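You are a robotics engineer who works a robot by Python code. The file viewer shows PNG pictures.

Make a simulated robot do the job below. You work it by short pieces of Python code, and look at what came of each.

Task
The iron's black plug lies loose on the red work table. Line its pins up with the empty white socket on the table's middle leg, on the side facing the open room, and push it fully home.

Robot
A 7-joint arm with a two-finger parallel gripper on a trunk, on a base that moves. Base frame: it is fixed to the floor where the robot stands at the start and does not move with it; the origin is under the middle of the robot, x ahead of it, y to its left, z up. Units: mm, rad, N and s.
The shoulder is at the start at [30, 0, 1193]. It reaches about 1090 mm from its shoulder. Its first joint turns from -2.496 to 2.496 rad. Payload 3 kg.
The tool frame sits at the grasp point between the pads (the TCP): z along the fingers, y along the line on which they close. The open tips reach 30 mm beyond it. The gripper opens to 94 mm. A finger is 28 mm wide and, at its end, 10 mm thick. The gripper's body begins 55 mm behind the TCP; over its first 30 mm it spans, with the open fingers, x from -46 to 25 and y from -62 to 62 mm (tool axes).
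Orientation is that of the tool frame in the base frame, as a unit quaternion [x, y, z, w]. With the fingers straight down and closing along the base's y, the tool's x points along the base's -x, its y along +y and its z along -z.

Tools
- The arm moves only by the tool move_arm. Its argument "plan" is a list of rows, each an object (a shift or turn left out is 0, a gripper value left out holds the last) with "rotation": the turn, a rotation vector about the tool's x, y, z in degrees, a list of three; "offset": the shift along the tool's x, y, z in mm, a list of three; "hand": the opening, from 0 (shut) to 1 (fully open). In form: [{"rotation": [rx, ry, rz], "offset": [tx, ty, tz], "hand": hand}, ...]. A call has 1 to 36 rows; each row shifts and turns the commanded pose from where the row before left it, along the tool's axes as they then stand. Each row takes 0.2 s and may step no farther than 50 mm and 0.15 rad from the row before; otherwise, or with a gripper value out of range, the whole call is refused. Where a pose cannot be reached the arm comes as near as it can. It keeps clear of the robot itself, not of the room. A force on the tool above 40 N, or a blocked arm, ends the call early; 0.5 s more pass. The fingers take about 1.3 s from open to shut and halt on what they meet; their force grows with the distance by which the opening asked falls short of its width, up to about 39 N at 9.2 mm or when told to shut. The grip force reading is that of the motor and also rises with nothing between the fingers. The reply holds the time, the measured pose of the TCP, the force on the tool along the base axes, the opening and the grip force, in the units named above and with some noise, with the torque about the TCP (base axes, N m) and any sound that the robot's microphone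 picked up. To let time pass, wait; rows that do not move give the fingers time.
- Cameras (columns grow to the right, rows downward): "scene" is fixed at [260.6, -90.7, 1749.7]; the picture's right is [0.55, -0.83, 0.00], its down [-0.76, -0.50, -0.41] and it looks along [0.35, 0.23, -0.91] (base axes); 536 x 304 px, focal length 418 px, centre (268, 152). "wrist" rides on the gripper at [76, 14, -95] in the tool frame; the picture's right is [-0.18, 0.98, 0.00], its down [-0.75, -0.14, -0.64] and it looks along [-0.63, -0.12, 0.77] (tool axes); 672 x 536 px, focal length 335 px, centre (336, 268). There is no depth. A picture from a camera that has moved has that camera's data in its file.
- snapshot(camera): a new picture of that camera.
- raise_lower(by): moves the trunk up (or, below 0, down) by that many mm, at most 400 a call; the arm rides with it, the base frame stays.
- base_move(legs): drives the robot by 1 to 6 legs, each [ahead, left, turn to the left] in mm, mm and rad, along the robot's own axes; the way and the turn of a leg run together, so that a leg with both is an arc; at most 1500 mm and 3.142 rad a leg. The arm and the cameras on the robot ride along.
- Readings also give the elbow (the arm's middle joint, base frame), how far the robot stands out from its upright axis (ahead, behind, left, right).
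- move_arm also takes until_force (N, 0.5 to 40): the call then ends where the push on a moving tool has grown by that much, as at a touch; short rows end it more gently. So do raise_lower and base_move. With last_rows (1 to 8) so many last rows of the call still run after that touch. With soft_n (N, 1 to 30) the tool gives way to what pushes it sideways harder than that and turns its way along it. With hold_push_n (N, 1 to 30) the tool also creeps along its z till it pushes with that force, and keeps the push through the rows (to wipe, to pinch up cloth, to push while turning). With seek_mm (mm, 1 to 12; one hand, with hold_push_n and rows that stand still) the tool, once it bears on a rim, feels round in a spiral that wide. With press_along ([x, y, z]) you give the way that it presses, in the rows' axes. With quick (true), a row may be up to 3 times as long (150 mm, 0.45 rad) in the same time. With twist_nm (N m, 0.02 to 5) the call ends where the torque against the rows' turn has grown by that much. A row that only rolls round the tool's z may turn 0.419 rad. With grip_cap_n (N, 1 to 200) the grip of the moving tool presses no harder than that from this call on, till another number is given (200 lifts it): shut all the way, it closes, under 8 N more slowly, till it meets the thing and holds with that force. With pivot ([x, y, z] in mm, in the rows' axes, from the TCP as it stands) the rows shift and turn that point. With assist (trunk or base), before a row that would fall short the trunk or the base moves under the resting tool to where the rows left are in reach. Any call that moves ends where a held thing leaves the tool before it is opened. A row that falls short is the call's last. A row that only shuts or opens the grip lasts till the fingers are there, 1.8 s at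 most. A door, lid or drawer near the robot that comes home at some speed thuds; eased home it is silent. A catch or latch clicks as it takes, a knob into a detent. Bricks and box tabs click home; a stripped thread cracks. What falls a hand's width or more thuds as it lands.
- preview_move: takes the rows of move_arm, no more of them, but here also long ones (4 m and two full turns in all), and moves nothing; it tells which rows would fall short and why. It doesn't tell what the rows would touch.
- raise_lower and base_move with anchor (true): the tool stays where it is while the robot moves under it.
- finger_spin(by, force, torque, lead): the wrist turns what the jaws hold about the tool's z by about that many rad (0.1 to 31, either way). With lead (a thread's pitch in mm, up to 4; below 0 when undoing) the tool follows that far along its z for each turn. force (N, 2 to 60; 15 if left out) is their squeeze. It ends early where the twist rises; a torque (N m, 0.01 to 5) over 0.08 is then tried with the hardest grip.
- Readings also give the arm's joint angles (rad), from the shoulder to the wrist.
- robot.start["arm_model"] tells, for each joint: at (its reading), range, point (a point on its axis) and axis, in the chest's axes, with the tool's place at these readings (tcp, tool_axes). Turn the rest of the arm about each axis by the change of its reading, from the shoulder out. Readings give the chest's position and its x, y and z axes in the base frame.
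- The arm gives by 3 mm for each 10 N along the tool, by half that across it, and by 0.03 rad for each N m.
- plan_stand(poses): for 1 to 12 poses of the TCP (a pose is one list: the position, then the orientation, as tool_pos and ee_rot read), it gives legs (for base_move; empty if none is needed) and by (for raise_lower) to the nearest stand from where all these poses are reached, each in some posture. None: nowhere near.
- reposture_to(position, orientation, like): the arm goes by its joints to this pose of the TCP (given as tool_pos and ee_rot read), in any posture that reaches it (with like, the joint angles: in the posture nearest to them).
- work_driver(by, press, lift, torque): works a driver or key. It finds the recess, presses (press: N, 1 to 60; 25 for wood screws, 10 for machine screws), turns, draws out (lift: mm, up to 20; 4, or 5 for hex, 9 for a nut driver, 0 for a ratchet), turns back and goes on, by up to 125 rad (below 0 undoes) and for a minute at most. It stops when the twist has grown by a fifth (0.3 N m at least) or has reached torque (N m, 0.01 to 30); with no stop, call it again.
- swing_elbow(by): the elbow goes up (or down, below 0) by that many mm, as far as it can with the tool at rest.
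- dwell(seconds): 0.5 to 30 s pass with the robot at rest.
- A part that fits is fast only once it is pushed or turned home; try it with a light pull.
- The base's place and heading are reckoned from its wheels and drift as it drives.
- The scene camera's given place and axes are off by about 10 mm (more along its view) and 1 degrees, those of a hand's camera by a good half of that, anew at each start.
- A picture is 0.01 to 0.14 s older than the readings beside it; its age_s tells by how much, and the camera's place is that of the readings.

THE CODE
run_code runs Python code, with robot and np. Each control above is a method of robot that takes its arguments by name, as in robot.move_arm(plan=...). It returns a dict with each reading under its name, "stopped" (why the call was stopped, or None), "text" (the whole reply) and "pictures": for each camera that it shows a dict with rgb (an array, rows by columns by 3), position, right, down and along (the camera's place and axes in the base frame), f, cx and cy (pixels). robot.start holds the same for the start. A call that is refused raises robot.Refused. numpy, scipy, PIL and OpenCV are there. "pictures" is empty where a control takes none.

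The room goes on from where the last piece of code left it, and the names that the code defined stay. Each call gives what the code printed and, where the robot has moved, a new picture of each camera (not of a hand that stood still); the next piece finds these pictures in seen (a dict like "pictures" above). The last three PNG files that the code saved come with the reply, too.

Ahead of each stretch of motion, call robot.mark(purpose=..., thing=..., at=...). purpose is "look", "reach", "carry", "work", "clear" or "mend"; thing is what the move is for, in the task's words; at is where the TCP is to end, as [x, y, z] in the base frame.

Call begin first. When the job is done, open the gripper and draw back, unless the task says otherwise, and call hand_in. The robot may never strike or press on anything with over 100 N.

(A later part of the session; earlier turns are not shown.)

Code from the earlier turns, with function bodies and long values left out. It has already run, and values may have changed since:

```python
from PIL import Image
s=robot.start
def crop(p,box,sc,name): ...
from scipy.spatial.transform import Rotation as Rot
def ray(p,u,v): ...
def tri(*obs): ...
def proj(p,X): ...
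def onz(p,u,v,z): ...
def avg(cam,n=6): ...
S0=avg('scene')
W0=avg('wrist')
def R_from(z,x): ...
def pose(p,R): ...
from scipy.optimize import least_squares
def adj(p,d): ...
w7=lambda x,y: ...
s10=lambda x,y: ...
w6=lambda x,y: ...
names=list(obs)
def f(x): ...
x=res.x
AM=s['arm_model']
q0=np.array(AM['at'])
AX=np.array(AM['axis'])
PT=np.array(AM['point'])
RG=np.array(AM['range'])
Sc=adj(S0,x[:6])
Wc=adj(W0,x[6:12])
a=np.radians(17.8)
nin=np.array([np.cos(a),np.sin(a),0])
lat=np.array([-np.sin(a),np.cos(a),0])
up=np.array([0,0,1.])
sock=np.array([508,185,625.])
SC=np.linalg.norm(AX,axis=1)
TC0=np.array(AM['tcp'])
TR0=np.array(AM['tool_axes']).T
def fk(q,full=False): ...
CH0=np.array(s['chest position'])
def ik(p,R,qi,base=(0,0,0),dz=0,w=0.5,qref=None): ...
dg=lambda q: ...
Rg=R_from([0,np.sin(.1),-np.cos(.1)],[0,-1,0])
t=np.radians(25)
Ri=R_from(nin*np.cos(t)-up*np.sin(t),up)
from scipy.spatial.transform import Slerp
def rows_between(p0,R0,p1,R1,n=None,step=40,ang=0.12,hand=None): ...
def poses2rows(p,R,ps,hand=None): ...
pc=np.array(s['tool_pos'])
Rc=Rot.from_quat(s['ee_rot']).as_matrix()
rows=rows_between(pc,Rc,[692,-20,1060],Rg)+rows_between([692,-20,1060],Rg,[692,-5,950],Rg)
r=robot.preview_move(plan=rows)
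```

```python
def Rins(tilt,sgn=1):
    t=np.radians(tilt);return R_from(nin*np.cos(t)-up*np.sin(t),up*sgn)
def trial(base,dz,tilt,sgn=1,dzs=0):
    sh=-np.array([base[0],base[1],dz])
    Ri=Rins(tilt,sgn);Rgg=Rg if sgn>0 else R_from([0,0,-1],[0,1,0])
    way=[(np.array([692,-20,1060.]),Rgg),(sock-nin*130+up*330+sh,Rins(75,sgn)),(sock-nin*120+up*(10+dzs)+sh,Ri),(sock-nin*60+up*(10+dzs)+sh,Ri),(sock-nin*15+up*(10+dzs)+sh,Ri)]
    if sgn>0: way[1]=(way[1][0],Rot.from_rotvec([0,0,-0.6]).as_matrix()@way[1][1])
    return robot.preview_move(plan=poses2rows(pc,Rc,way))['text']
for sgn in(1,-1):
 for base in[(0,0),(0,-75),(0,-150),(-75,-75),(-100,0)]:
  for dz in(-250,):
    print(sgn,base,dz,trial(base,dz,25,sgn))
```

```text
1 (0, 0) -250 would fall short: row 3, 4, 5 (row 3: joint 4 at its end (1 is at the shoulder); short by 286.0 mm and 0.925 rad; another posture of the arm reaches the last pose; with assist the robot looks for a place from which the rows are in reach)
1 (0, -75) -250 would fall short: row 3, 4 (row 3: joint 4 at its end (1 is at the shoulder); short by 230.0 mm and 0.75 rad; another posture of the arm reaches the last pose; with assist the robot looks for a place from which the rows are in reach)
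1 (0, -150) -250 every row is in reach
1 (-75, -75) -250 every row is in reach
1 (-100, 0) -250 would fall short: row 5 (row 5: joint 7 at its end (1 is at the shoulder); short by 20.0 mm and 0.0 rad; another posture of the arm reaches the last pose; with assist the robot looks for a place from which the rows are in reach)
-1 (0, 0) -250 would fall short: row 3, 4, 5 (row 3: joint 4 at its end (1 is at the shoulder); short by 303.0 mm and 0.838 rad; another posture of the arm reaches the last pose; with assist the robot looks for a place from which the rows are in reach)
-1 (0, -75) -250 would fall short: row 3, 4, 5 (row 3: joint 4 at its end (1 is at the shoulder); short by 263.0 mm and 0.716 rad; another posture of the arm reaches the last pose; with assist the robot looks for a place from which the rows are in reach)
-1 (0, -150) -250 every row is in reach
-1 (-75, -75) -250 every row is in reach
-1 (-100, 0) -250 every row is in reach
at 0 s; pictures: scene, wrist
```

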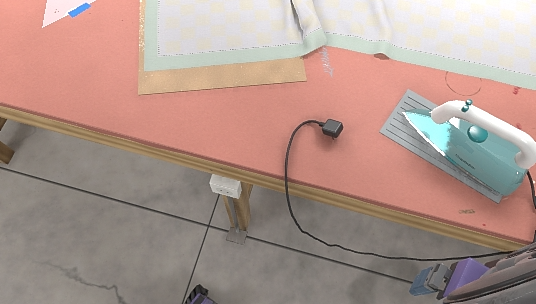

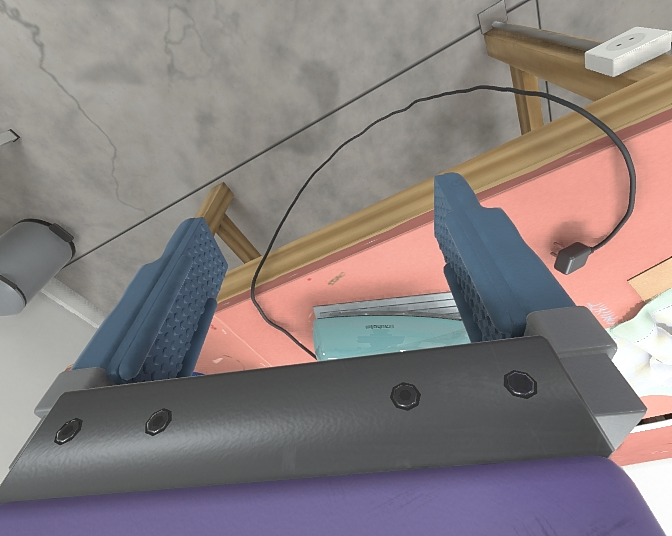

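```python
import time
t0=time.time()
for tilt,dz in((25,-270),(25,-220),(20,-270),(20,-220)):
    print('tilt',tilt,'dz',dz)
    for bx in(0,-60,-120,-180,-240):
        o=[]
        for by in(0,-60,-120,-180,-240):
            tx=trial((bx,by),dz,tilt)
            o.append('ok' if tx.startswith('every') else tx.split('(')[0][22:].replace(' ','')+':'+tx.split(': ')[2][:7])
        print(bx,o)
    print(time.time()-t0)
```

```text
tilt 25 dz -270
0 ['3,4,5:joint 4', '3,4,5:joint 4', '3:joint 4', 'ok', '3:joint 3']
-60 ['3,4,5:joint 4', '3:joint 4', 'ok', '5:joint 7', '3:joint 3']
-120 ['5:joint 7', '5:joint 7', '5:joint 7', '4,5:joint 7', 'ok']
-180 ['4,5:joint 7', '4,5:joint 7', '4,5:joint 7', '3:joint 3', 'ok']
-240 ['3,4,5:joint 7', '3,4,5:joint 7', '3:joint 3', 'ok', 'ok']
37.52321171760559
tilt 25 dz -220
0 ['3,4,5:joint 4', '3,4:joint 4', 'ok', 'ok', 'ok']
-60 ['3,4,5:joint 4', '5:joint 7', '5:joint 7', 'ok', 'ok']
-120 ['4,5:joint 7', '4,5:joint 7', '4,5:joint 7', 'ok', 'ok']
-180 ['3,4,5:joint 7', '3,4,5:joint 7', '3,4,5:joint 7', 'ok', 'ok']
-240 ['3,4,5:joint 7', '3,4,5:joint 7', 'ok', 'ok', '5:joint 2']
64.59831070899963
tilt 20 dz -270
0 ['3,4,5:joint 4', '3,4,5:joint 4', '3:joint 4', 'ok', '3:joint 3']
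-60 ['3,4,5:joint 4', '3:joint 4', 'ok', '5:joint 7', 'ok']
-120 ['5:joint 7', '5:joint 7', '4,5:joint 7', '4,5:joint 7', 'ok']
-180 ['4,5:joint 7', '4,5:joint 7', '4,5:joint 7', '3:joint 3', 'ok']
-240 ['3,4,5:joint 7', '3,4,5:joint 7', '3:joint 3', 'ok', 'ok']
94.842276096344
tilt 20 dz -220
0 ['3,4,5:joint 4', '3,4:joint 4', 'ok', 'ok', 'ok']
-60 ['3,4,5:joint 4', '5:joint 7', 'ok', 'ok', 'ok']
-120 ['3,4,5:joint 7', '4,5:joint 7', 'ok', '3:joint 3', 'ok']
-180 ['3,4,5:joint 7', '3,4,5:joint 7', '3,4,5:joint 7', 'ok', '5:joint 2']
-240 ['3,4,5:joint 7', '3,4,5:joint 7', 'ok', '5:joint 2', '4,5:joint 2']
121.23714685440063
at 0 s; pictures: scene, wrist
```

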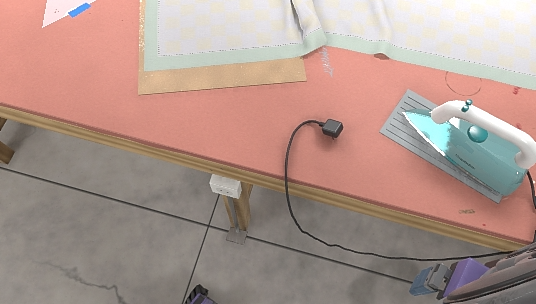

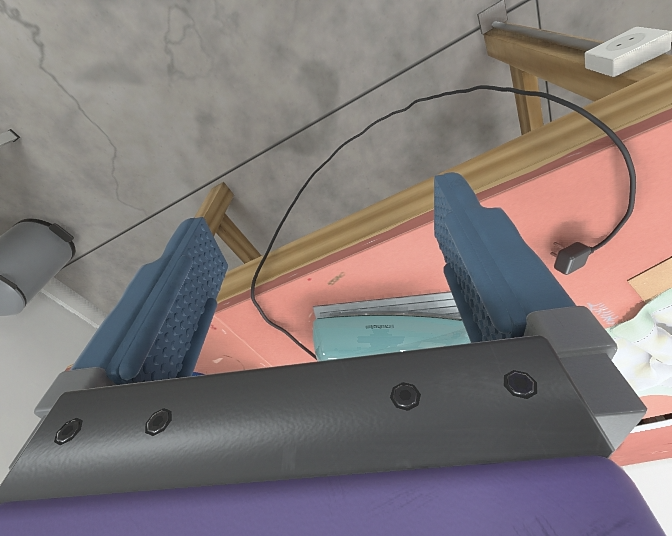

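```python
cw=np.array([(592,250),(612,236),(630,213),(633,180),(622,148),(600,122),(570,103),(535,93),(480,87),(440,95),(415,101),(380,120),(340,148),(310,177),(285,215),(262,262),(252,295),(268,321),(290,336),(316,358)],float)
cs=np.array([(958,372),(925,364),(890,385),(865,440),(857,510),(862,600),(880,655),(908,695),(950,718),(990,737),(1080,760),(1180,773),(1280,779),(1400,772),(1535,757)],float)/3
def dens(c,n=30):return np.concatenate([np.linspace(c[i],c[i+1],n,endpoint=False) for i in range(len(c)-1)])
dw=dens(cw);pts=[];j0=0
for u in cs:
    c=[(tri((Sc,*u),(Wc,*w)),j) for j,w in enumerate(dw) if j>=j0]
    c=[(e[0]+(0.01*np.linalg.norm(P-pts[-1]) if pts else 0.05*j),j,P) for (P,e),j in c if 400<P[2]<960]
    e,j0,P=min(c,key=lambda a:a[0]);pts.append(P);print(P,round(e,1),'out of socket plane',round(-(P-sock)@nin))
pts+= [onz(Wc,252,295,910),onz(Wc,268,321,910)]
print(pts[-2:],np.linalg.norm(np.diff(pts,axis=0),axis=1).sum(),np.linalg.norm(pts[-1]-sock))
print('edge',-(onz(Wc,530,180,905)-sock)@nin)
for u in[(0,0),(336,0),(15,135),(60,235)]:print('floor',u,onz(Wc,*u,0))
def trial2(base,dz,tilt,dzs=0):
    sh=-np.array([base[0],base[1],dz]);Ri=Rins(tilt)
    way=[(np.array([692,-50,1050.])+sh,Rg),(np.array([705,-5,940.])+sh,Rg),(np.array([680,0,1010.])+sh,Rg),
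    (sock-nin*110-lat*60+up*360+sh,Rot.from_rotvec([0,0,-0.9]).as_matrix()@Rins(80)),
    (sock-nin*110+up*(10+dzs)+sh,Ri),(sock-nin*60+up*(10+dzs)+sh,Ri),(sock-nin*15+up*(10+dzs)+sh,Ri)]
    return robot.preview_move(plan=poses2rows(pc,Rc,way))['text']
for tilt,dz in((22,-220),(22,-250)):
    print('tilt',tilt,'dz',dz)
    for bx in(0,-40,-80):
        o=[]
        for by in(-130,-170,-210,-250):
            tx=trial2((bx,by),dz,tilt)
            o.append('ok' if tx.startswith('every') else tx.split('(')[0][22:].replace(' ','')+':'+tx.split(': ')[2][:12])
        print(bx,o)
```

```text
[690.82   22.181 923.602] 0.2 out of socket plane -124
[691.481  49.369 907.002] 0.4 out of socket plane -133
[660.776  62.462 907.426] 0.5 out of socket plane -108
[610.314  53.343 910.571] 0.7 out of socket plane -57
[560.545  29.123 907.77 ] 0.6 out of socket plane -2
[516.98   -5.294 864.733] 0.8 out of socket plane 50
[510.4   -31.914 778.901] 0.9 out of socket plane 64
[521.124 -63.008 668.856] 1.1 out of socket plane 63
[ 541.669 -104.064  595.073] 0.9 out of socket plane 56
[ 567.794 -146.832  510.414] 1.2 out of socket plane 45
[ 595.993 -232.366  512.907] 1.0 out of socket plane 44
[ 642.14  -322.73   500.334] 1.7 out of socket plane 27
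[ 674.465 -396.583  550.477] 1.7 out of socket plane 19
[ 695.606 -452.306  672.643] 1.5 out of socket plane 16
[ 691.216 -476.283  845.393] 1.9 out of socket plane 28
[array([ 698.952, -482.654,  910.   ]), array([ 764.791, -477.115,  910.   ])] 1361.6476432003428 765.220839914401
edge 14.580130047562763
floor (0, 0) [  195.066 -1277.695     0.   ]
floor (336, 0) [ 381.744 -281.774    0.   ]
floor (15, 135) [  550.163 -1548.555     0.   ]
floor (60, 235) [  985.94  -1703.936     0.   ]
tilt 22 dz -220
0 ['ok', 'ok', 'ok', 'ok']
-40 ['ok', 'ok', '1,2,3,5:joint 6 at i', '1,2,3:joint 6 at i']
-80 ['1,2,3:joint 6 at i', '1,2,3:joint 6 at i', '1,2,3,4:joint 6 at i', '1,2,3,4:joint 6 at i']
tilt 22 dz -250
0 ['ok', 'ok', '7:joint 7 at i', 'ok']
-40 ['1:joint 6 at i', '1,2,7:joint 6 at i', '1,2,3,7:joint 6 at i', '1,2,3:joint 6 at i']
-80 ['1,2,3,7:joint 6 at i', '1,2,3,7:joint 6 at i', '1,2,3,4,5:joint 6 at i', '1,2,3,4:joint 6 at i']
at 0 s; pictures: scene, wrist
```

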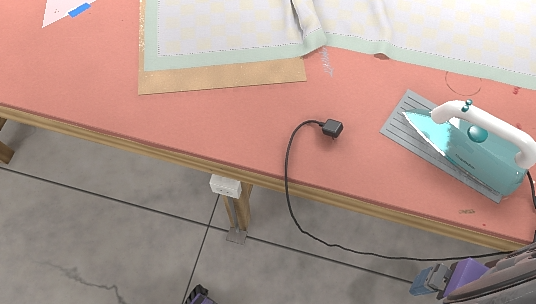

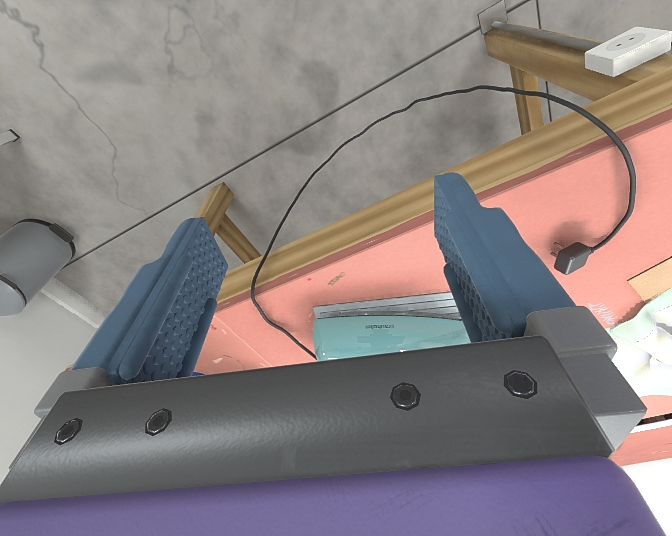

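```python
robot.mark(purpose='reach',thing="the iron's black plug",at=[692,-8,952])
r=robot.base_move(legs=[[-15,-190,0]],anchor=True);print(r['text'])
S1=avg('scene',4);W1=avg('wrist',4)
r=robot.raise_lower(by=-130);print(r['text'])
S2=avg('scene',4);W2=avg('wrist',4)
for p in(S1,W1,S2,W2):print({a:b for a,b in p.items() if a!='rgb'})
```

```text
t: 4.6
tool_pos: [423.2, -295.2, 1208.0]
ee_rot: [-0.002, 1.0, 0.001, -0.001]
wrist_force: [0.2, 0.6, 0.1]
moment: [-0.02, -0.02, 0.04]
width: 94.0
grip_force: 0.1
joint angles: [0.286, 0.129, -0.059, 0.511, 0.169, 0.237, -0.37]
elbow: [297.8, -245.7, 1628.9]
trunk travel left (down, up): [-284.0, 106.0]
robot x, y, heading: [-15.3, -185.2, 0.003]
stands out: [501.0, 274.0, 263.0, 262.0]
chest position: [-12.5, -189.6, 1276.2]
chest axes: [[1.0, 0.0025, -0.0019], [-0.0025, 1.0, 0.0002], [0.0019, -0.0002, 1.0]]
t: 6.7
tool_pos: [422.2, -294.5, 1077.9]
ee_rot: [-0.002, 1.0, 0.001, -0.001]
wrist_force: [-0.1, 0.7, -0.3]
moment: [-0.02, 0.04, 0.01]
width: 94.0
grip_force: 0.1
joint angles: [0.286, 0.129, -0.059, 0.511, 0.171, 0.237, -0.372]
elbow: [295.1, -245.4, 1501.3]
trunk travel left (down, up): [-154.0, 236.0]
robot x, y, heading: [-15.3, -185.2, 0.003]
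stands out: [500.0, 275.0, 263.0, 262.0]
chest position: [-13.0, -187.9, 1147.0]
chest axes: [[1.0, 0.0025, -0.002], [-0.0025, 1.0, 0.0001], [0.002, -0.0001, 1.0]]
{'position': array([ 260.6,  -90.7, 1749.7]), 'right': array([ 0.551, -0.835,  0.   ]), 'down': array([-0.76 , -0.502, -0.413]), 'along': array([ 0.345,  0.228, -0.91 ]), 'f': 417.6, 'cx': 268.0, 'cy': 152.0, 'age_s': 0.104}
{'position': array([ 347.8, -281. , 1302.3]), 'right': array([0.181, 0.984, 0.003]), 'down': array([ 0.755, -0.141,  0.641]), 'along': array([ 0.631, -0.114, -0.768]), 'f': 335.1, 'cx': 336.0, 'cy': 268.0, 'age_s': 0.09}
{'position': array([ 260.6,  -90.7, 1749.7]), 'right': array([ 0.551, -0.835,  0.   ]), 'down': array([-0.76 , -0.502, -0.413]), 'along': array([ 0.345,  0.228, -0.91 ]), 'f': 417.6, 'cx': 268.0, 'cy': 152.0, 'age_s': 0.111}
{'position': array([ 346.6, -280.4, 1172.3]), 'right': array([0.182, 0.983, 0.   ]), 'down': array([ 0.754, -0.14 ,  0.641]), 'along': array([ 0.631, -0.117, -0.767]), 'f': 335.1, 'cx': 336.0, 'cy': 268.0, 'age_s': 0.097}
at 7 s; pictures: scene, wrist
```

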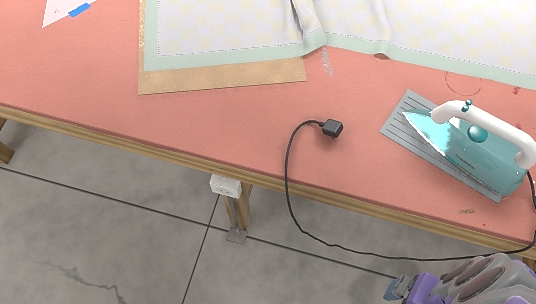

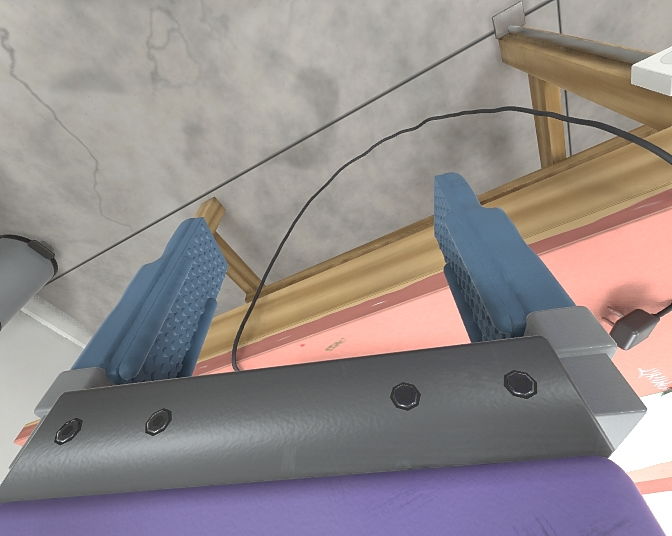

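```python
def cur(r):return np.array(r['tool_pos']),Rot.from_quat(r['ee_rot']).as_matrix()
XB=dict(zip(names,x[13:].reshape(-1,3)));xb=x.copy()
for W in(W1,W2):
    Wa=adj(W,xb[6:12]);print({n:proj(Wa,XB[n]).round(1) for n in('pl1','pl3','dot','smudge','pin','br','tr')})
crop(W2,(595,290,665,360),14,'a.png')
crop(W2,(460,0,672,100),7,'b.png')
crop(W1,(540,225,610,285),14,'c.png')
```

```text
{'pl1': array([475.4,  15.1]), 'pl3': array([479.7,  34.6]), 'dot': array([306.4, 278.5]), 'smudge': array([333.1, 277.9]), 'pin': array([549.9, 242.8]), 'br': array([581.7,  53.1]), 'tr': array([609.5,  60.8])}
{'pl1': array([491.3,  18.2]), 'pl3': array([495.6,  39.6]), 'dot': array([300.7, 346.9]), 'smudge': array([333.5, 346.4]), 'pin': array([606.2, 310.1]), 'br': array([631. ,  66.6]), 'tr': array([672. ,  78.1])}
at 7 s; pictures: a.png, b.png, c.png
```

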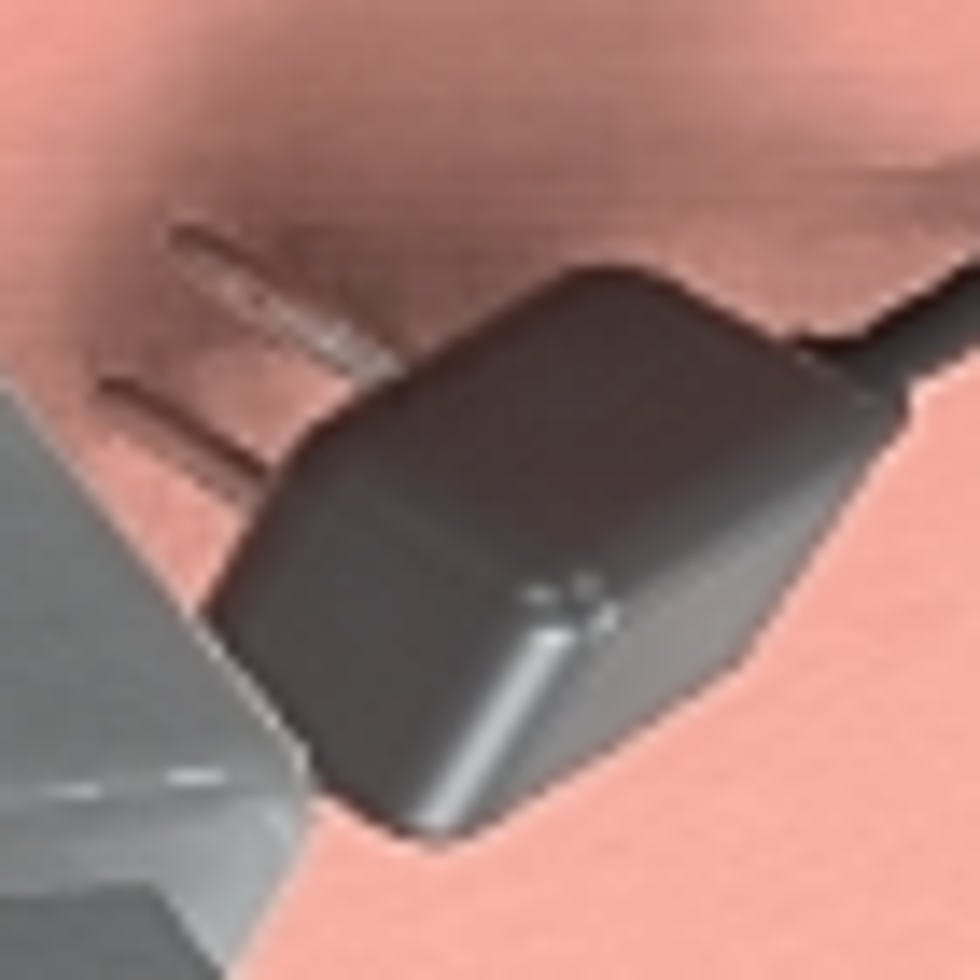

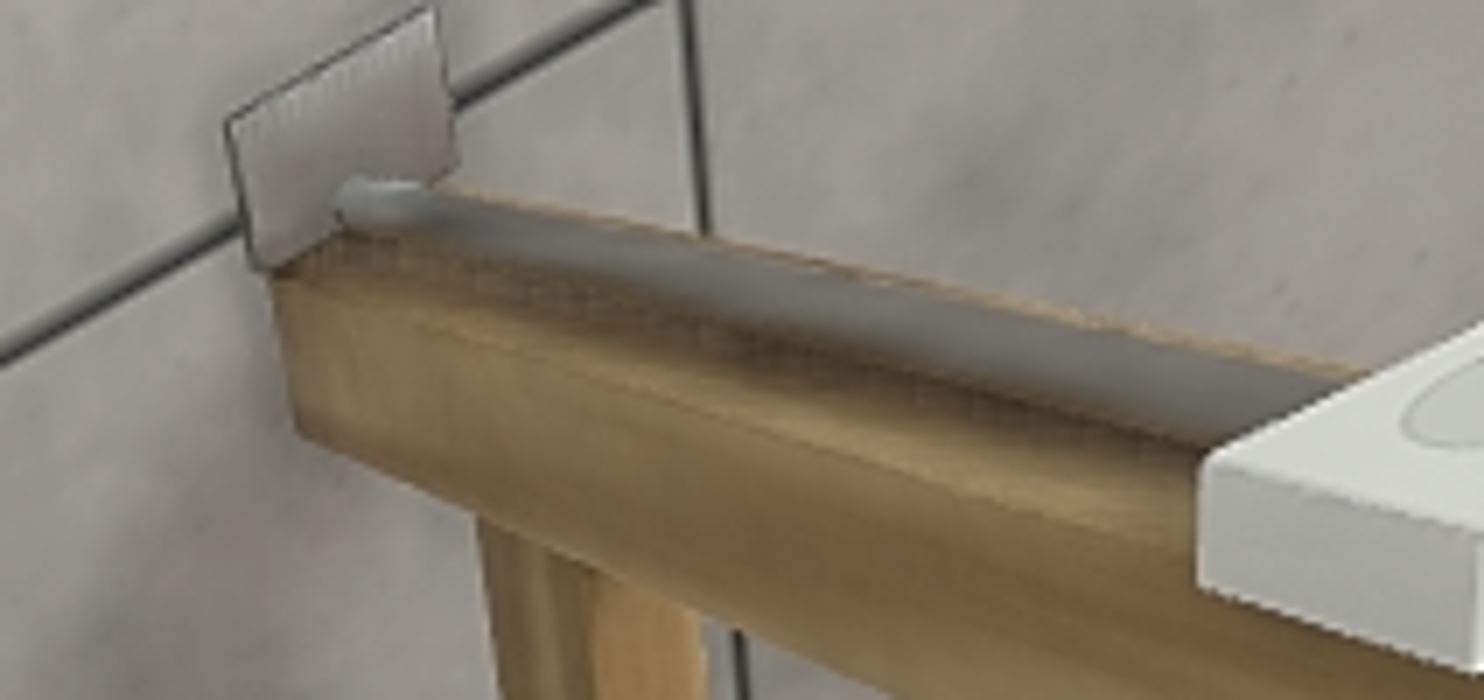

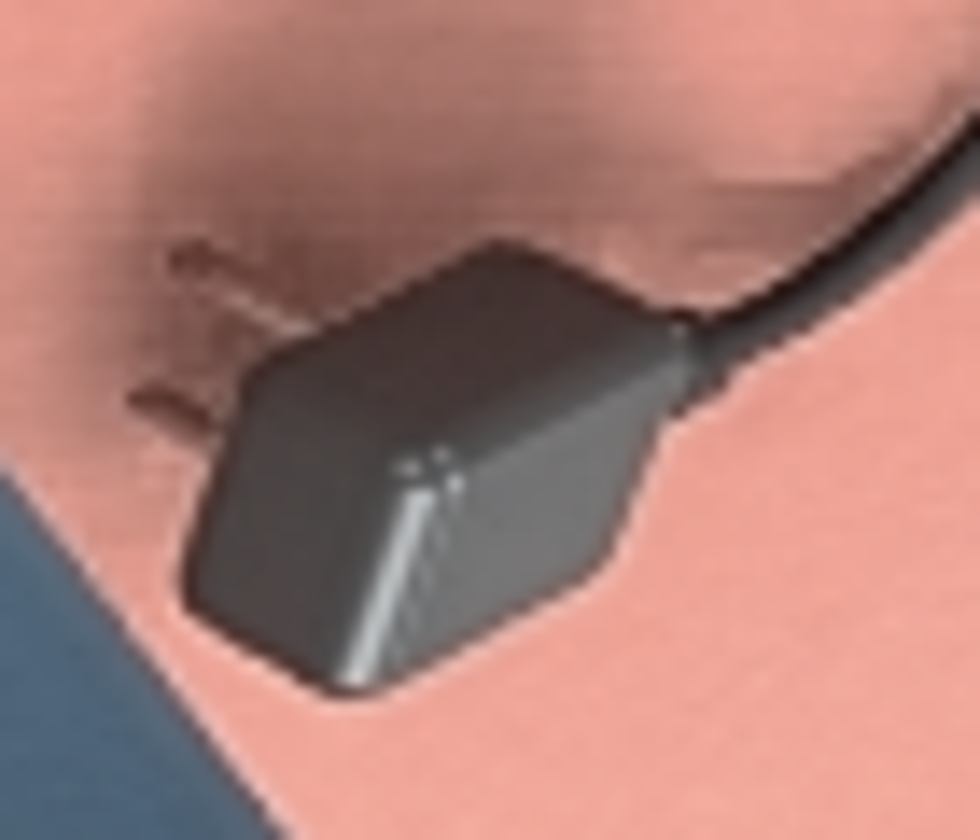

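```python
def ease(u):return u*u*(3-2*u)*0.6+0.4*u
def bez(ctrl,u):
    c=np.array(ctrl,float)
    while len(c)>1:c=c[:-1]*(1-u)+c[1:]*u
    return c[0]
def curve(ctrl,R0,R1,n,rot=lambda u:u):
    sl=Slerp([0,1],Rot.from_matrix([R0,R1]))
    return [(bez(ctrl,ease(k/n)),sl(float(np.clip(rot(ease(k/n)),0,1))).as_matrix()) for k in range(1,n+1)]
def shot(n=6):
    rs=[robot.snapshot(camera='wrist') for i in range(n)]
    ps=[q['pictures']['wrist'] for q in rs]
    p=dict(ps[-1]);p['rgb']=np.mean([q['rgb'] for q in ps],0).round().astype(np.uint8)
    for k in('position','right','down','along'): p[k]=np.mean([q[k] for q in ps],0)
    return p
r2=r
p,R=cur(r)
Rg=R_from([0,np.sin(.05),-np.cos(.05)],[0,-1,0])
ps=curve([p,[580,-170,1075],[682,-50,1030]],R,Rg,15)
rows=poses2rows(p,R,ps,hand=0.7)
print(robot.preview_move(plan=rows)['text'])
r=robot.move_arm(plan=rows);print(r['text']);r3=r
W3=shot();S3=avg('scene',3)
print({a:b for a,b in W3.items() if a!='rgb'})
u=proj(W3,[692,-8,930]).astype(int);print(u)
crop(W3,(u[0]-60,u[1]-60,u[0]+60,u[1]+60),8,'a.png')
```

```text
every row is in reach
t: 10.8
tool_pos: [682.7, -49.7, 1030.3]
ee_rot: [-0.707, 0.707, 0.015, 0.017]
wrist_force: [-0.9, -0.8, 0.3]
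moment: [0.0, 0.01, 0.01]
width: 66.0
grip_force: 0.0
joint angles: [-0.147, 0.391, -0.026, 0.152, 0.068, 0.45, -1.388]
elbow: [470.6, -104.9, 1359.3]
joints allow a turn about the tool's z of: [4.538, -1.745]
trunk travel left (down, up): [-154.0, 236.0]
robot x, y, heading: [-15.3, -185.2, 0.003]
stands out: [758.0, 274.0, 263.0, 262.0]
chest position: [-11.4, -187.2, 1146.8]
chest axes: [[1.0, 0.0025, -0.0031], [-0.0025, 1.0, -0.0014], [0.0031, 0.0014, 1.0]]
{'position': array([ 667.9, -131.6, 1120.8]), 'right': array([-0.983,  0.185,  0.006]), 'down': array([0.141, 0.722, 0.677]), 'along': array([ 0.121,  0.666, -0.736]), 'f': 335.1, 'cx': 336.0, 'cy': 268.0, 'age_s': 0.092}
[333 213]
at 11 s; pictures: scene, wrist, a.png
```

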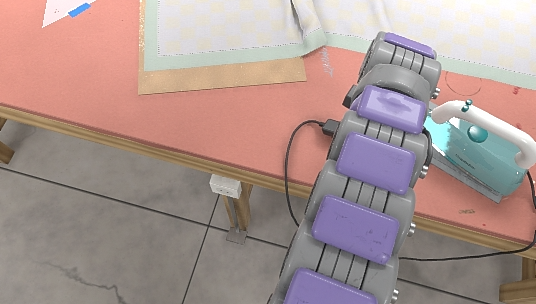

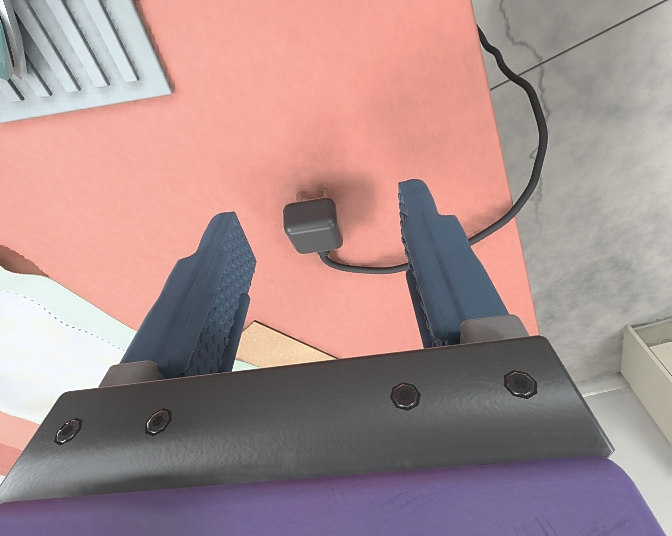

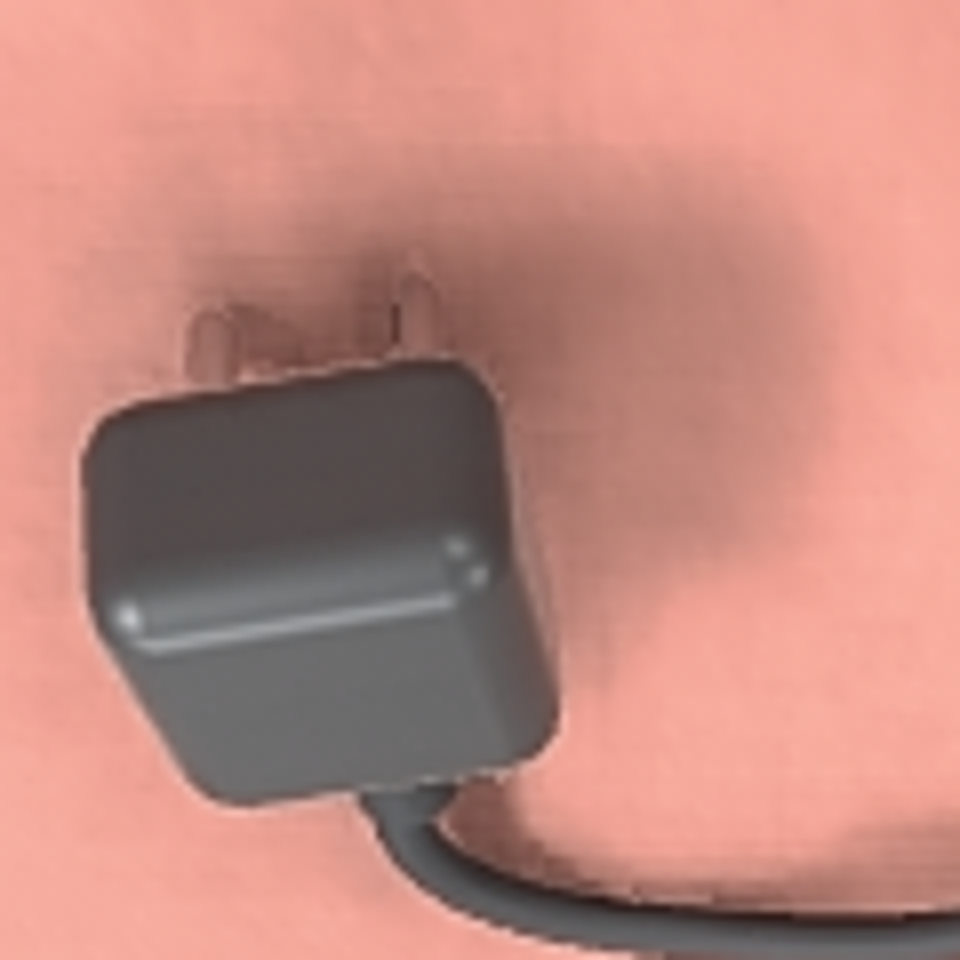

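```python
import cv2
from PIL import ImageDraw
from scipy.ndimage import map_coordinates,gaussian_filter
def edgepts(p,polys,rng=2.0,stepd=1.5,ch=(1,0,0)):
    g=p['rgb'].astype(float)@np.array(ch,float);out=[]
    for poly in polys:
        poly=np.array(poly,float)
        for a,b in zip(poly[:-1],poly[1:]):
            L=np.linalg.norm(b-a);t=(b-a)/L;n=np.array([-t[1],t[0]])
            for k in np.arange(0,L,stepd):
                c=a+t*k;ss=np.linspace(-rng,rng,41);Q=c+ss[:,None]*n
                v=map_coordinates(g,[Q[:,1]-.5,Q[:,0]-.5],order=3)
                d=np.abs(np.gradient(v));w=np.clip(d-0.5*d.max(),0,None)
                out.append(c+n*(w@ss)/w.sum())
    return np.array(out)
cv=lambda o,sc,L:[(o[0]+a/sc,o[1]+b/sc) for a,b in L]
E={}
E['W3']=edgepts(W3,[cv((273,153),8,[(345,792),(250,806),(215,802),(185,775),(100,630),(87,590),(82,470),(95,430),(125,409),(420,360),(460,364),(490,392),(500,430),(515,550),(558,700),(556,735),(530,760),(465,775)])])
E['W2']=edgepts(W2,[cv((595,290),14,[(430,355),(570,275),(615,265),(660,278),(770,338)]),cv((595,290),14,[(895,445),(745,660),(480,828),(435,843),(390,832),(335,800)]),cv((595,290),14,[(215,590),(245,535)]),cv((595,290),14,[(290,455),(315,425),(350,402)])],1.6,1)
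E['W1']=edgepts(W1,[cv((540,225),14,[(335,320),(470,247),(505,238),(540,250),(640,303)]),cv((540,225),14,[(650,450),(615,550),(585,585),(390,690),(350,699),(310,687),(200,620),(182,580),(208,470)]),cv((540,225),14,[(232,400),(250,370),(280,350)])],1.6,1)
E['S0']=edgepts(S0,[cv((300,105),16,[(420,275),(445,235),(480,224),(655,272),(685,330),(690,380),(605,505),(570,526),(545,520)]),cv((300,105),16,[(495,505),(385,470),(360,435),(353,380)])],1.5,1)
def adjc(p,d):
    M=np.stack([p['right'],p['down'],p['along']],1);U,_,V=np.linalg.svd(M);M=U@V
    q=dict(p);q['position']=p['position']+M@d[:3];M=M@Rot.from_rotvec(d[3:6]).as_matrix()
    q['right'],q['down'],q['along']=M.T;return q
SG=np.array([[i,j,k] for i in(-1,1) for j in(-1,1) for k in(-1,1)],float)
TH=np.linspace(0,2*np.pi,720,endpoint=False)
def sil(p,uv,C,R,h,rad):
    # signed distance (mm) of each ray from the rounded box
    D=p['along']+np.outer((uv[:,0]-p['cx'])/p['f'],p['right'])+np.outer((uv[:,1]-p['cy'])/p['f'],p['down']);D/=np.linalg.norm(D,axis=1)[:,None]
    V=C+(SG*(h-rad))@R.T-p['position']
    Vp=V[None]-(D@V.T)[:,:,None]*D[:,None,:]
    best=np.full(len(uv),1e9)
    for i in range(8):
        for j in range(i):
            if np.abs(SG[i]-SG[j]).sum()==2:
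                a=Vp[:,i];e=Vp[:,j]-a;t=np.clip(-(a*e).sum(1)/(e*e).sum(1),0,1)
                best=np.minimum(best,np.linalg.norm(a+t[:,None]*e,axis=1))
    e1=np.cross(D,p['down']);e1/=np.linalg.norm(e1,axis=1)[:,None];e2=np.cross(D,e1)
    an=np.sort(np.arctan2(e2@V.T,e1@V.T),1);gap=np.diff(np.c_[an,an[:,0]+2*np.pi],axis=1).max(1)
    ins=gap<np.pi
    if ins.any():
        sup=((e1[ins]@V.T)[:,:,None]*np.cos(TH)+(e2[ins]@V.T)[:,:,None]*np.sin(TH)).max(1).min(1);best[ins]=-sup
    return best-rad
def show(p,box,sc,name,pts=(),lines=()):
    im=Image.fromarray(p['rgb']).crop(box);im=im.resize((im.width*sc,im.height*sc),Image.BICUBIC);d=ImageDraw.Draw(im)
    for P,col in pts:
        for u,v in np.reshape(P,(-1,2)):
            a,b=(u-box[0])*sc,(v-box[1])*sc;d.ellipse([a-2,b-2,a+2,b+2],fill=col)
    for P,col in lines:d.line([((u-box[0])*sc,(v-box[1])*sc) for u,v in P],fill=col)
    im.save(name);return im
ims=[show(W3,(158,79,188,109),12,'t.png'),show(W3,(239,305,269,335),12,'t.png'),show(W1,(611,265,641,295),12,'t.png'),show(S0,(365,117,395,147),12,'t.png'),
     show(S0,(291,66,321,96),12,'t.png'),show(W1,(293,264,323,294),12,'t.png'),show(W2,(287,332,317,362),12,'t.png'),show(S0,(469,210,499,240),12,'t.png')]
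def sheet(ims,nc,name):
    w,h=ims[0].size;im=Image.new('RGB',(w*nc,h*((len(ims)+nc-1)//nc)))
    for i,m in enumerate(ims):im.paste(m,(w*(i%nc),h*(i//nc)))
    im.save(name)
sheet(ims,4,'a.png');crop(W1,(460,0,672,100),7,'b.png')
show(W3,(273,183,353,263),10,'c.png',[(E['W3'],'yellow')]);
```

```text
at 11 s; pictures: a.png, b.png, c.png
```

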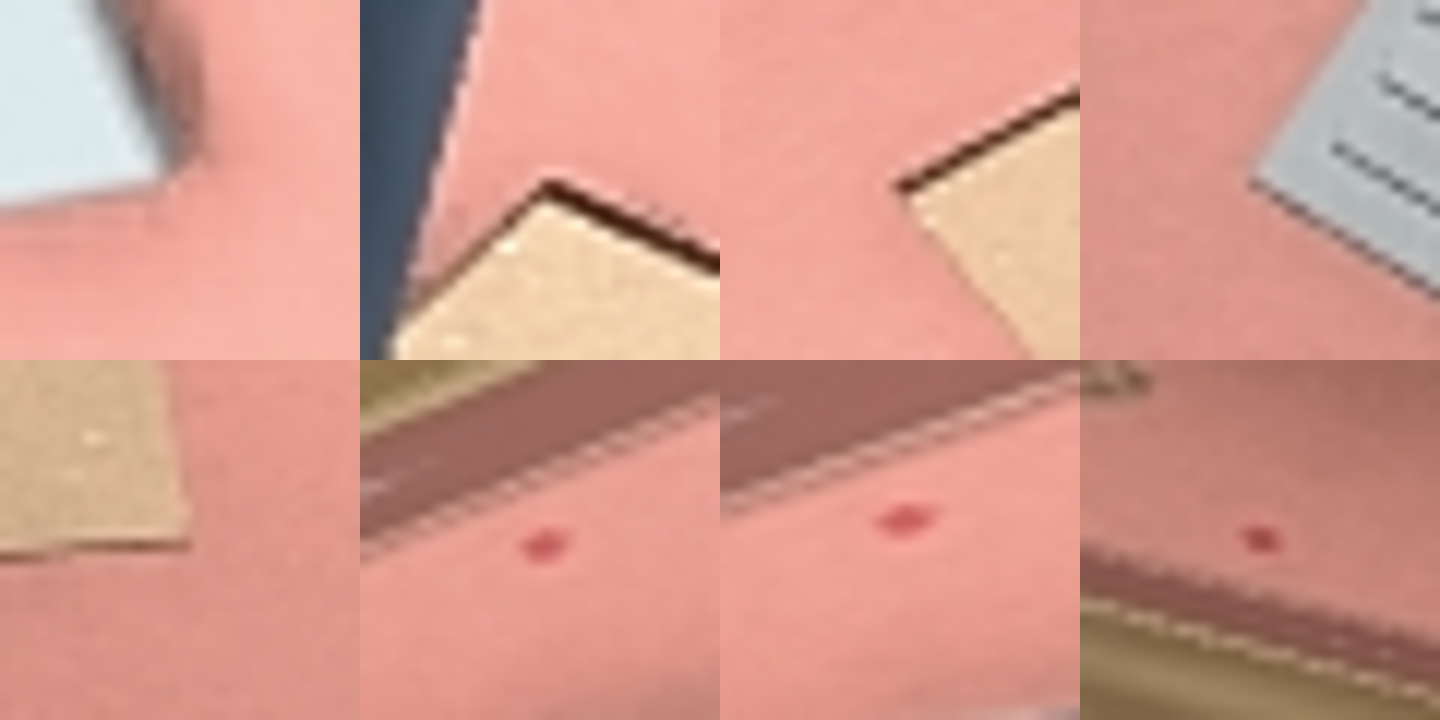

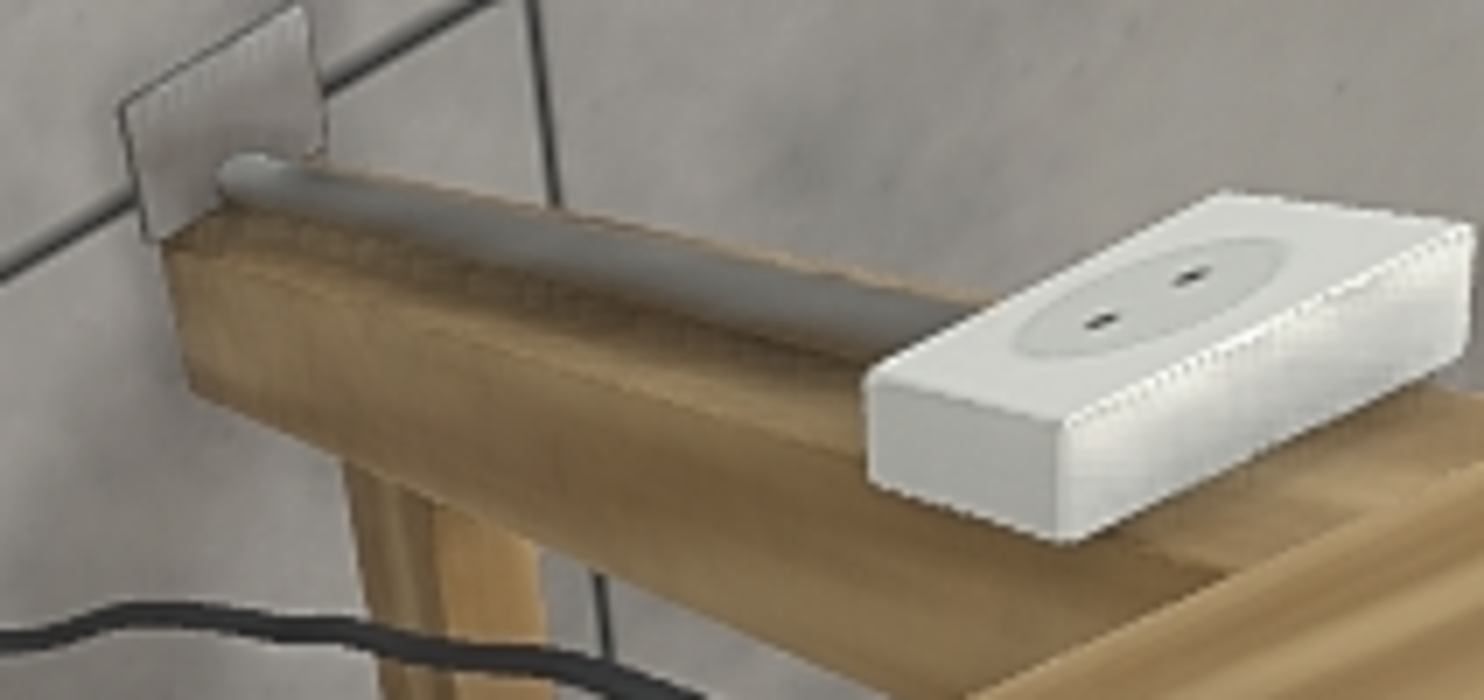

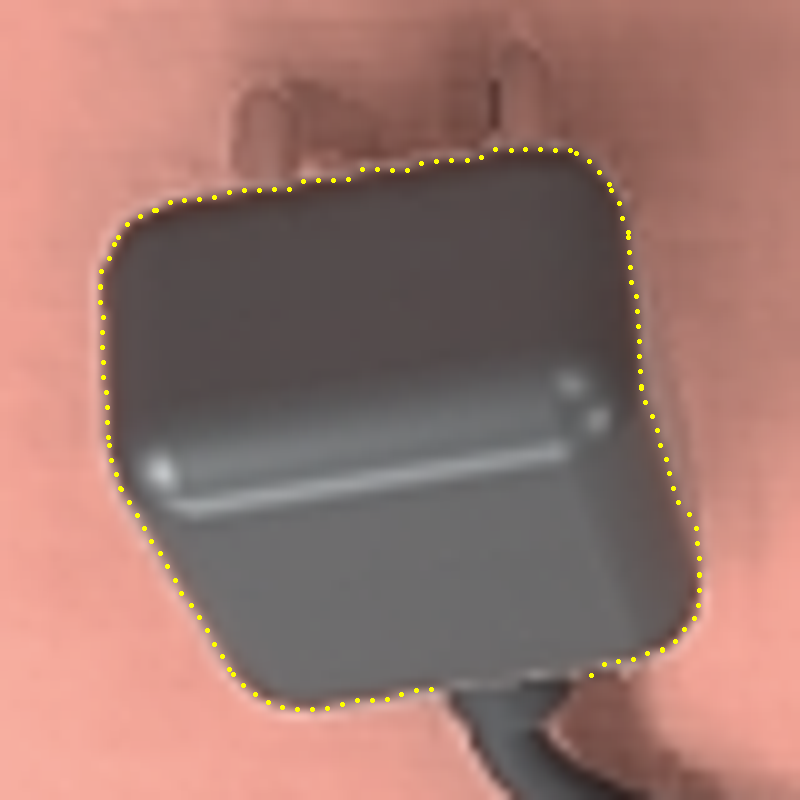

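```python
e=E['W3'];E['W3']=e[~((e[:,0]>333)&(e[:,1]>201)&(e[:,1]<238))]
CAM={'S0':S0,'W1':W1,'W2':W2,'W3':W3}
OB={
'pl1':('f',{'S0':s10(540,897),'W1':w7(118,107),'W2':w7(227,122)}),
'pl2':('f',{'S0':s10(360,850),'W1':w7(303,1),'W2':w7(433,5)}),
'pl3':('f',{'S0':s10(578,765),'W1':w7(147,243),'W2':w7(254,272)}),
'card':('t',{'S0':(291+190/12,66+188/12),'W1':(611+175/12,265+183/12),'W3':(239+190/12,305+178/12)}),
'dot':('t',{'S0':(469+181/12,210+179/12),'W1':(293+184/12,264+186/12),'W2':(287+185/12,332+161/12)}),
'mat2':('x',{'S0':(365+173/12,117+177/12),'W3':(158+168/12,79+174/12)}),
'h1':('x',{'S0':s10(312,354),'W1':w7(1190,276)}),'h2':('x',{'S0':s10(377,374),'W1':w7(1102,321)}),
'tr':('x',{'S0':s10(475,353),'W1':w7(1060,425),'W2':w7(1476,535)}),'tl':('x',{'S0':s10(198,280),'W1':w7(1472,226)}),
'br':('x',{'S0':s10(482,438),'W1':w7(866,376),'W2':w7(1200,460)}),'bl':('x',{'S0':s10(225,370),'W1':w7(1222,192)}),
}
PINOB=[('W1',0,(540+183/14,225+260/14)),('W1',1,(540+143/14,225+405/14)),('W2',0,(595+183/14,290+250/14)),('W2',1,(595+112/14,290+400/14)),('W3',0,(273+52.2,183+6.5)),('W3',1,(273+26.3,183+11.2))]
on=list(OB);wn=['W1','W2','W3']
# plug frame: x away from the cord, y along the pin line, z along the pins
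Rp0=R_from([0,-np.sin(.33),-np.cos(.33)],[0,-1,0])
def unpack(x):
    cams={'S0':adjc(S0,x[:6])}
    for i,k in enumerate(wn):cams[k]=adjc(CAM[k],x[6:12]+x[25+6*i:31+6*i])
    return cams,x[12],x[13:16],Rp0@Rot.from_rotvec(x[16:19]).as_matrix(),x[19:22],x[22],x[23],x[24],x[25+6*len(wn):].reshape(-1,3)
def f(x):
    cams,zt,C,Rp,h,rad,px,pz,X=unpack(x)
    r=[x[:3]/[8,8,15],x[3:6]/0.014,x[6:9]/[4,4,6],x[9:12]/0.008]
    for i in range(len(wn)):r+=[x[25+6*i:28+6*i]/0.7,x[28+6*i:31+6*i]/0.002]
    for n,P in zip(on,X):
        k,o=OB[n]
        for c,uv in o.items():r.append((proj(cams[c],P)-uv)/0.4)
        if k=='f':r.append([P[2]-2])
        if k=='t':r.append([(P[2]-zt)*3])
    for c,uv in E.items():
        p=cams[c];r.append(sil(p,uv,C,Rp,h,rad)/((C-p['position'])@p['along']/p['f'])/0.6)
    for c,i,uv in PINOB:r.append((proj(cams[c],C+Rp@[px,9.5*(1-2*i),pz])-uv)/0.6)
    for i in(0,1):r.append([((C+Rp@[px,9.5*(1-2*i),pz])[2]-2.2-zt)/0.4])
    return np.concatenate(r)
X0=[tri(*[(CAM[c],*uv) for c,uv in OB[n][1].items()])[0] if n not in XB else XB[n] for n in on]
x0=np.r_[np.zeros(12),900,[703,-2,930],0,0,0,[18,18,12],4,0,30,np.zeros(6*len(wn)),np.concatenate(X0)]
Esave=E;E={}
x0=least_squares(lambda x:np.r_[f(x),(x[16:25]-x0[16:25])*100],x0,x_scale='jac').x
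E=Esave
res=least_squares(f,x0,x_scale='jac',max_nfev=40);x=res.x
cams,zt,C,Rp,h,rad,px,pz,X=unpack(x)
sd=np.sqrt(np.diag(np.linalg.inv(res.jac.T@res.jac)))
print(res.cost,len(res.fun),'scene',x[:3],np.degrees(x[3:6]),'wrist',x[6:9],np.degrees(x[9:12]),sd[6:9],np.degrees(sd[9:12]))
print('zt',zt,sd[12],'C',C,sd[13:16],'\n',Rp,np.degrees(sd[16:19]),'h',h,sd[19:22],rad,px,pz,sd[22:25])
print(x[25:43].reshape(-1,6))
for n,P in zip(on,X):print(n,P)
print(res.fun[:100].round(1))
```

```text
21.35142316473421 453 scene [  7.222  -6.014 -30.268] [-1.148  0.641  0.016] wrist [ 4.09  -2.034  2.711] [-0.108  0.416  0.227] [1.753 3.037 3.809] [0.216 0.27  0.299]
zt 898.5012578053146 4.879418779736104 C [700.95    1.979 927.128] [1.775 2.058 4.779] 
 [[-0.01  -1.    -0.006]
 [-0.908  0.011 -0.418]
 [ 0.418  0.001 -0.908]] [0.403 0.492 0.605] h [19.74  17.68  11.718] [0.262 0.182 0.147] 5.876837009136969 0.45926574702318695 29.35419021624622 [0.39  0.57  0.404]
[[-0.226 -0.307  0.099  0.    -0.001 -0.   ]
 [ 0.29   0.314 -0.087 -0.001  0.001  0.001]
 [ 0.062 -0.07   0.025  0.     0.    -0.   ]]
pl1 [494.962 153.986   2.016]
pl2 [471.202 229.362   2.018]
pl3 [549.027 171.362   1.948]
card [793.013 123.761 898.553]
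dot [ 693.988 -381.572  898.509]
mat2 [763.404 -91.406 907.637]
h1 [507.143 211.025 614.386]
h2 [512.356 190.917 617.371]
tr [524.278 162.717 653.933]
tl [498.18  238.874 658.71 ]
br [524.633 164.156 572.497]
bl [498.348 240.664 574.489]
[ 0.9 -0.8 -2.  -1.4  0.8  0.   1.  -0.5  0.5 -0.2  0.9  0.5 -0.3 -0.4
  0.1  0.1 -0.5 -0.1  0.4  0.4 -0.1 -0.4  0.5  0.3  0.1 -0.1  0.   0.2
  0.2 -0.1 -0.3  0.4  0.4  0.1 -0.3  0.2  0.   0.2 -0.6 -0.  -0.1 -0.1
 -0.2  0.  -0.3  1.2  0.4  0.4  0.1  0.3 -0.1 -0.9 -0.6 -0.5  0.3  0.2
 -0.2  0.2  0.1 -0.1 -0.2 -0.2  0.2  0.   0.  -0.   0.1 -0.   0.  -0.2
  0.3  0.   0.2  0.  -0.  -0.  -0.  -0.5  0.  -0.9  0.3  0.6 -0.1 -0.
  0.   0.   0.   0.8 -1.   0.  -0.5 -0.1 -0.2  0.4 -0.5 -0.1 -0.3 -0.2
 -0.4 -0.1]
at 11 s; pictures: none, as the robot has not moved
```

```python
sheet([show(W2,(150,205,240,305),8,'t.png'),show(W2,(420,160,510,260),8,'t.png')],2,'a.png')
sheet([show(W3,(175,200,265,300),8,'t.png'),show(W3,(385,165,475,265),8,'t.png')],2,'b.png')
crop(W3,(90,160,540,400),3,'c.png')
p3,R3=cur(r3)
def totool(p,pos,R):
    q=dict(p);q['position']=R.T@(p['position']-pos)
    for k in('right','down','along'):q[k]=R.T@p[k]
    return q
WT=totool(W3,p3,R3);print({a:b for a,b in WT.items() if a!='rgb'})
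print({a:b for a,b in totool(W2,*cur(r2)).items() if a!='rgb'})
for cam in(WT,adjc(WT,x[6:12])):
  for w in(94,66):
    print(w,[proj(cam,[xx,sg*w/2,30]).round(1) for sg in(-1,1) for xx in(7,0,-7)])
```

```text
{'position': array([ 77.721,  14.539, -94.154]), 'right': array([-0.186,  0.983, -0.001]), 'down': array([-0.752, -0.143, -0.644]), 'along': array([-0.633, -0.119,  0.765]), 'f': 335.1, 'cx': 336.0, 'cy': 268.0, 'age_s': 0.092}
{'position': array([ 75.731,  14.591, -94.22 ]), 'right': array([-0.186,  0.982,  0.001]), 'down': array([-0.752, -0.142, -0.643]), 'along': array([-0.632, -0.121,  0.766]), 'f': 335.1, 'cx': 336.0, 'cy': 268.0, 'age_s': 0.097}
94 [array([227.9, 227.1]), array([233.9, 240. ]), array([239.6, 252.1]), array([446.8, 190.7]), array([446.4, 205.7]), array([446. , 219.8])]
66 [array([258.4, 222.1]), array([263.6, 235.2]), array([268.5, 247.6]), array([411.9, 196.5]), array([412.6, 211.2]), array([413.3, 224.9])]
94 [array([213.5, 230.8]), array([220. , 243.8]), array([226.2, 256. ]), array([435.8, 193.3]), array([435.7, 208.5]), array([435.7, 222.7])]
66 [array([244.5, 225.6]), array([250.2, 238.8]), array([255.6, 251.3]), array([400.5, 199.3]), array([401.6, 214.1]), array([402.5, 228. ])]
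at 11 s; pictures: t.png, b.png, c.png
```

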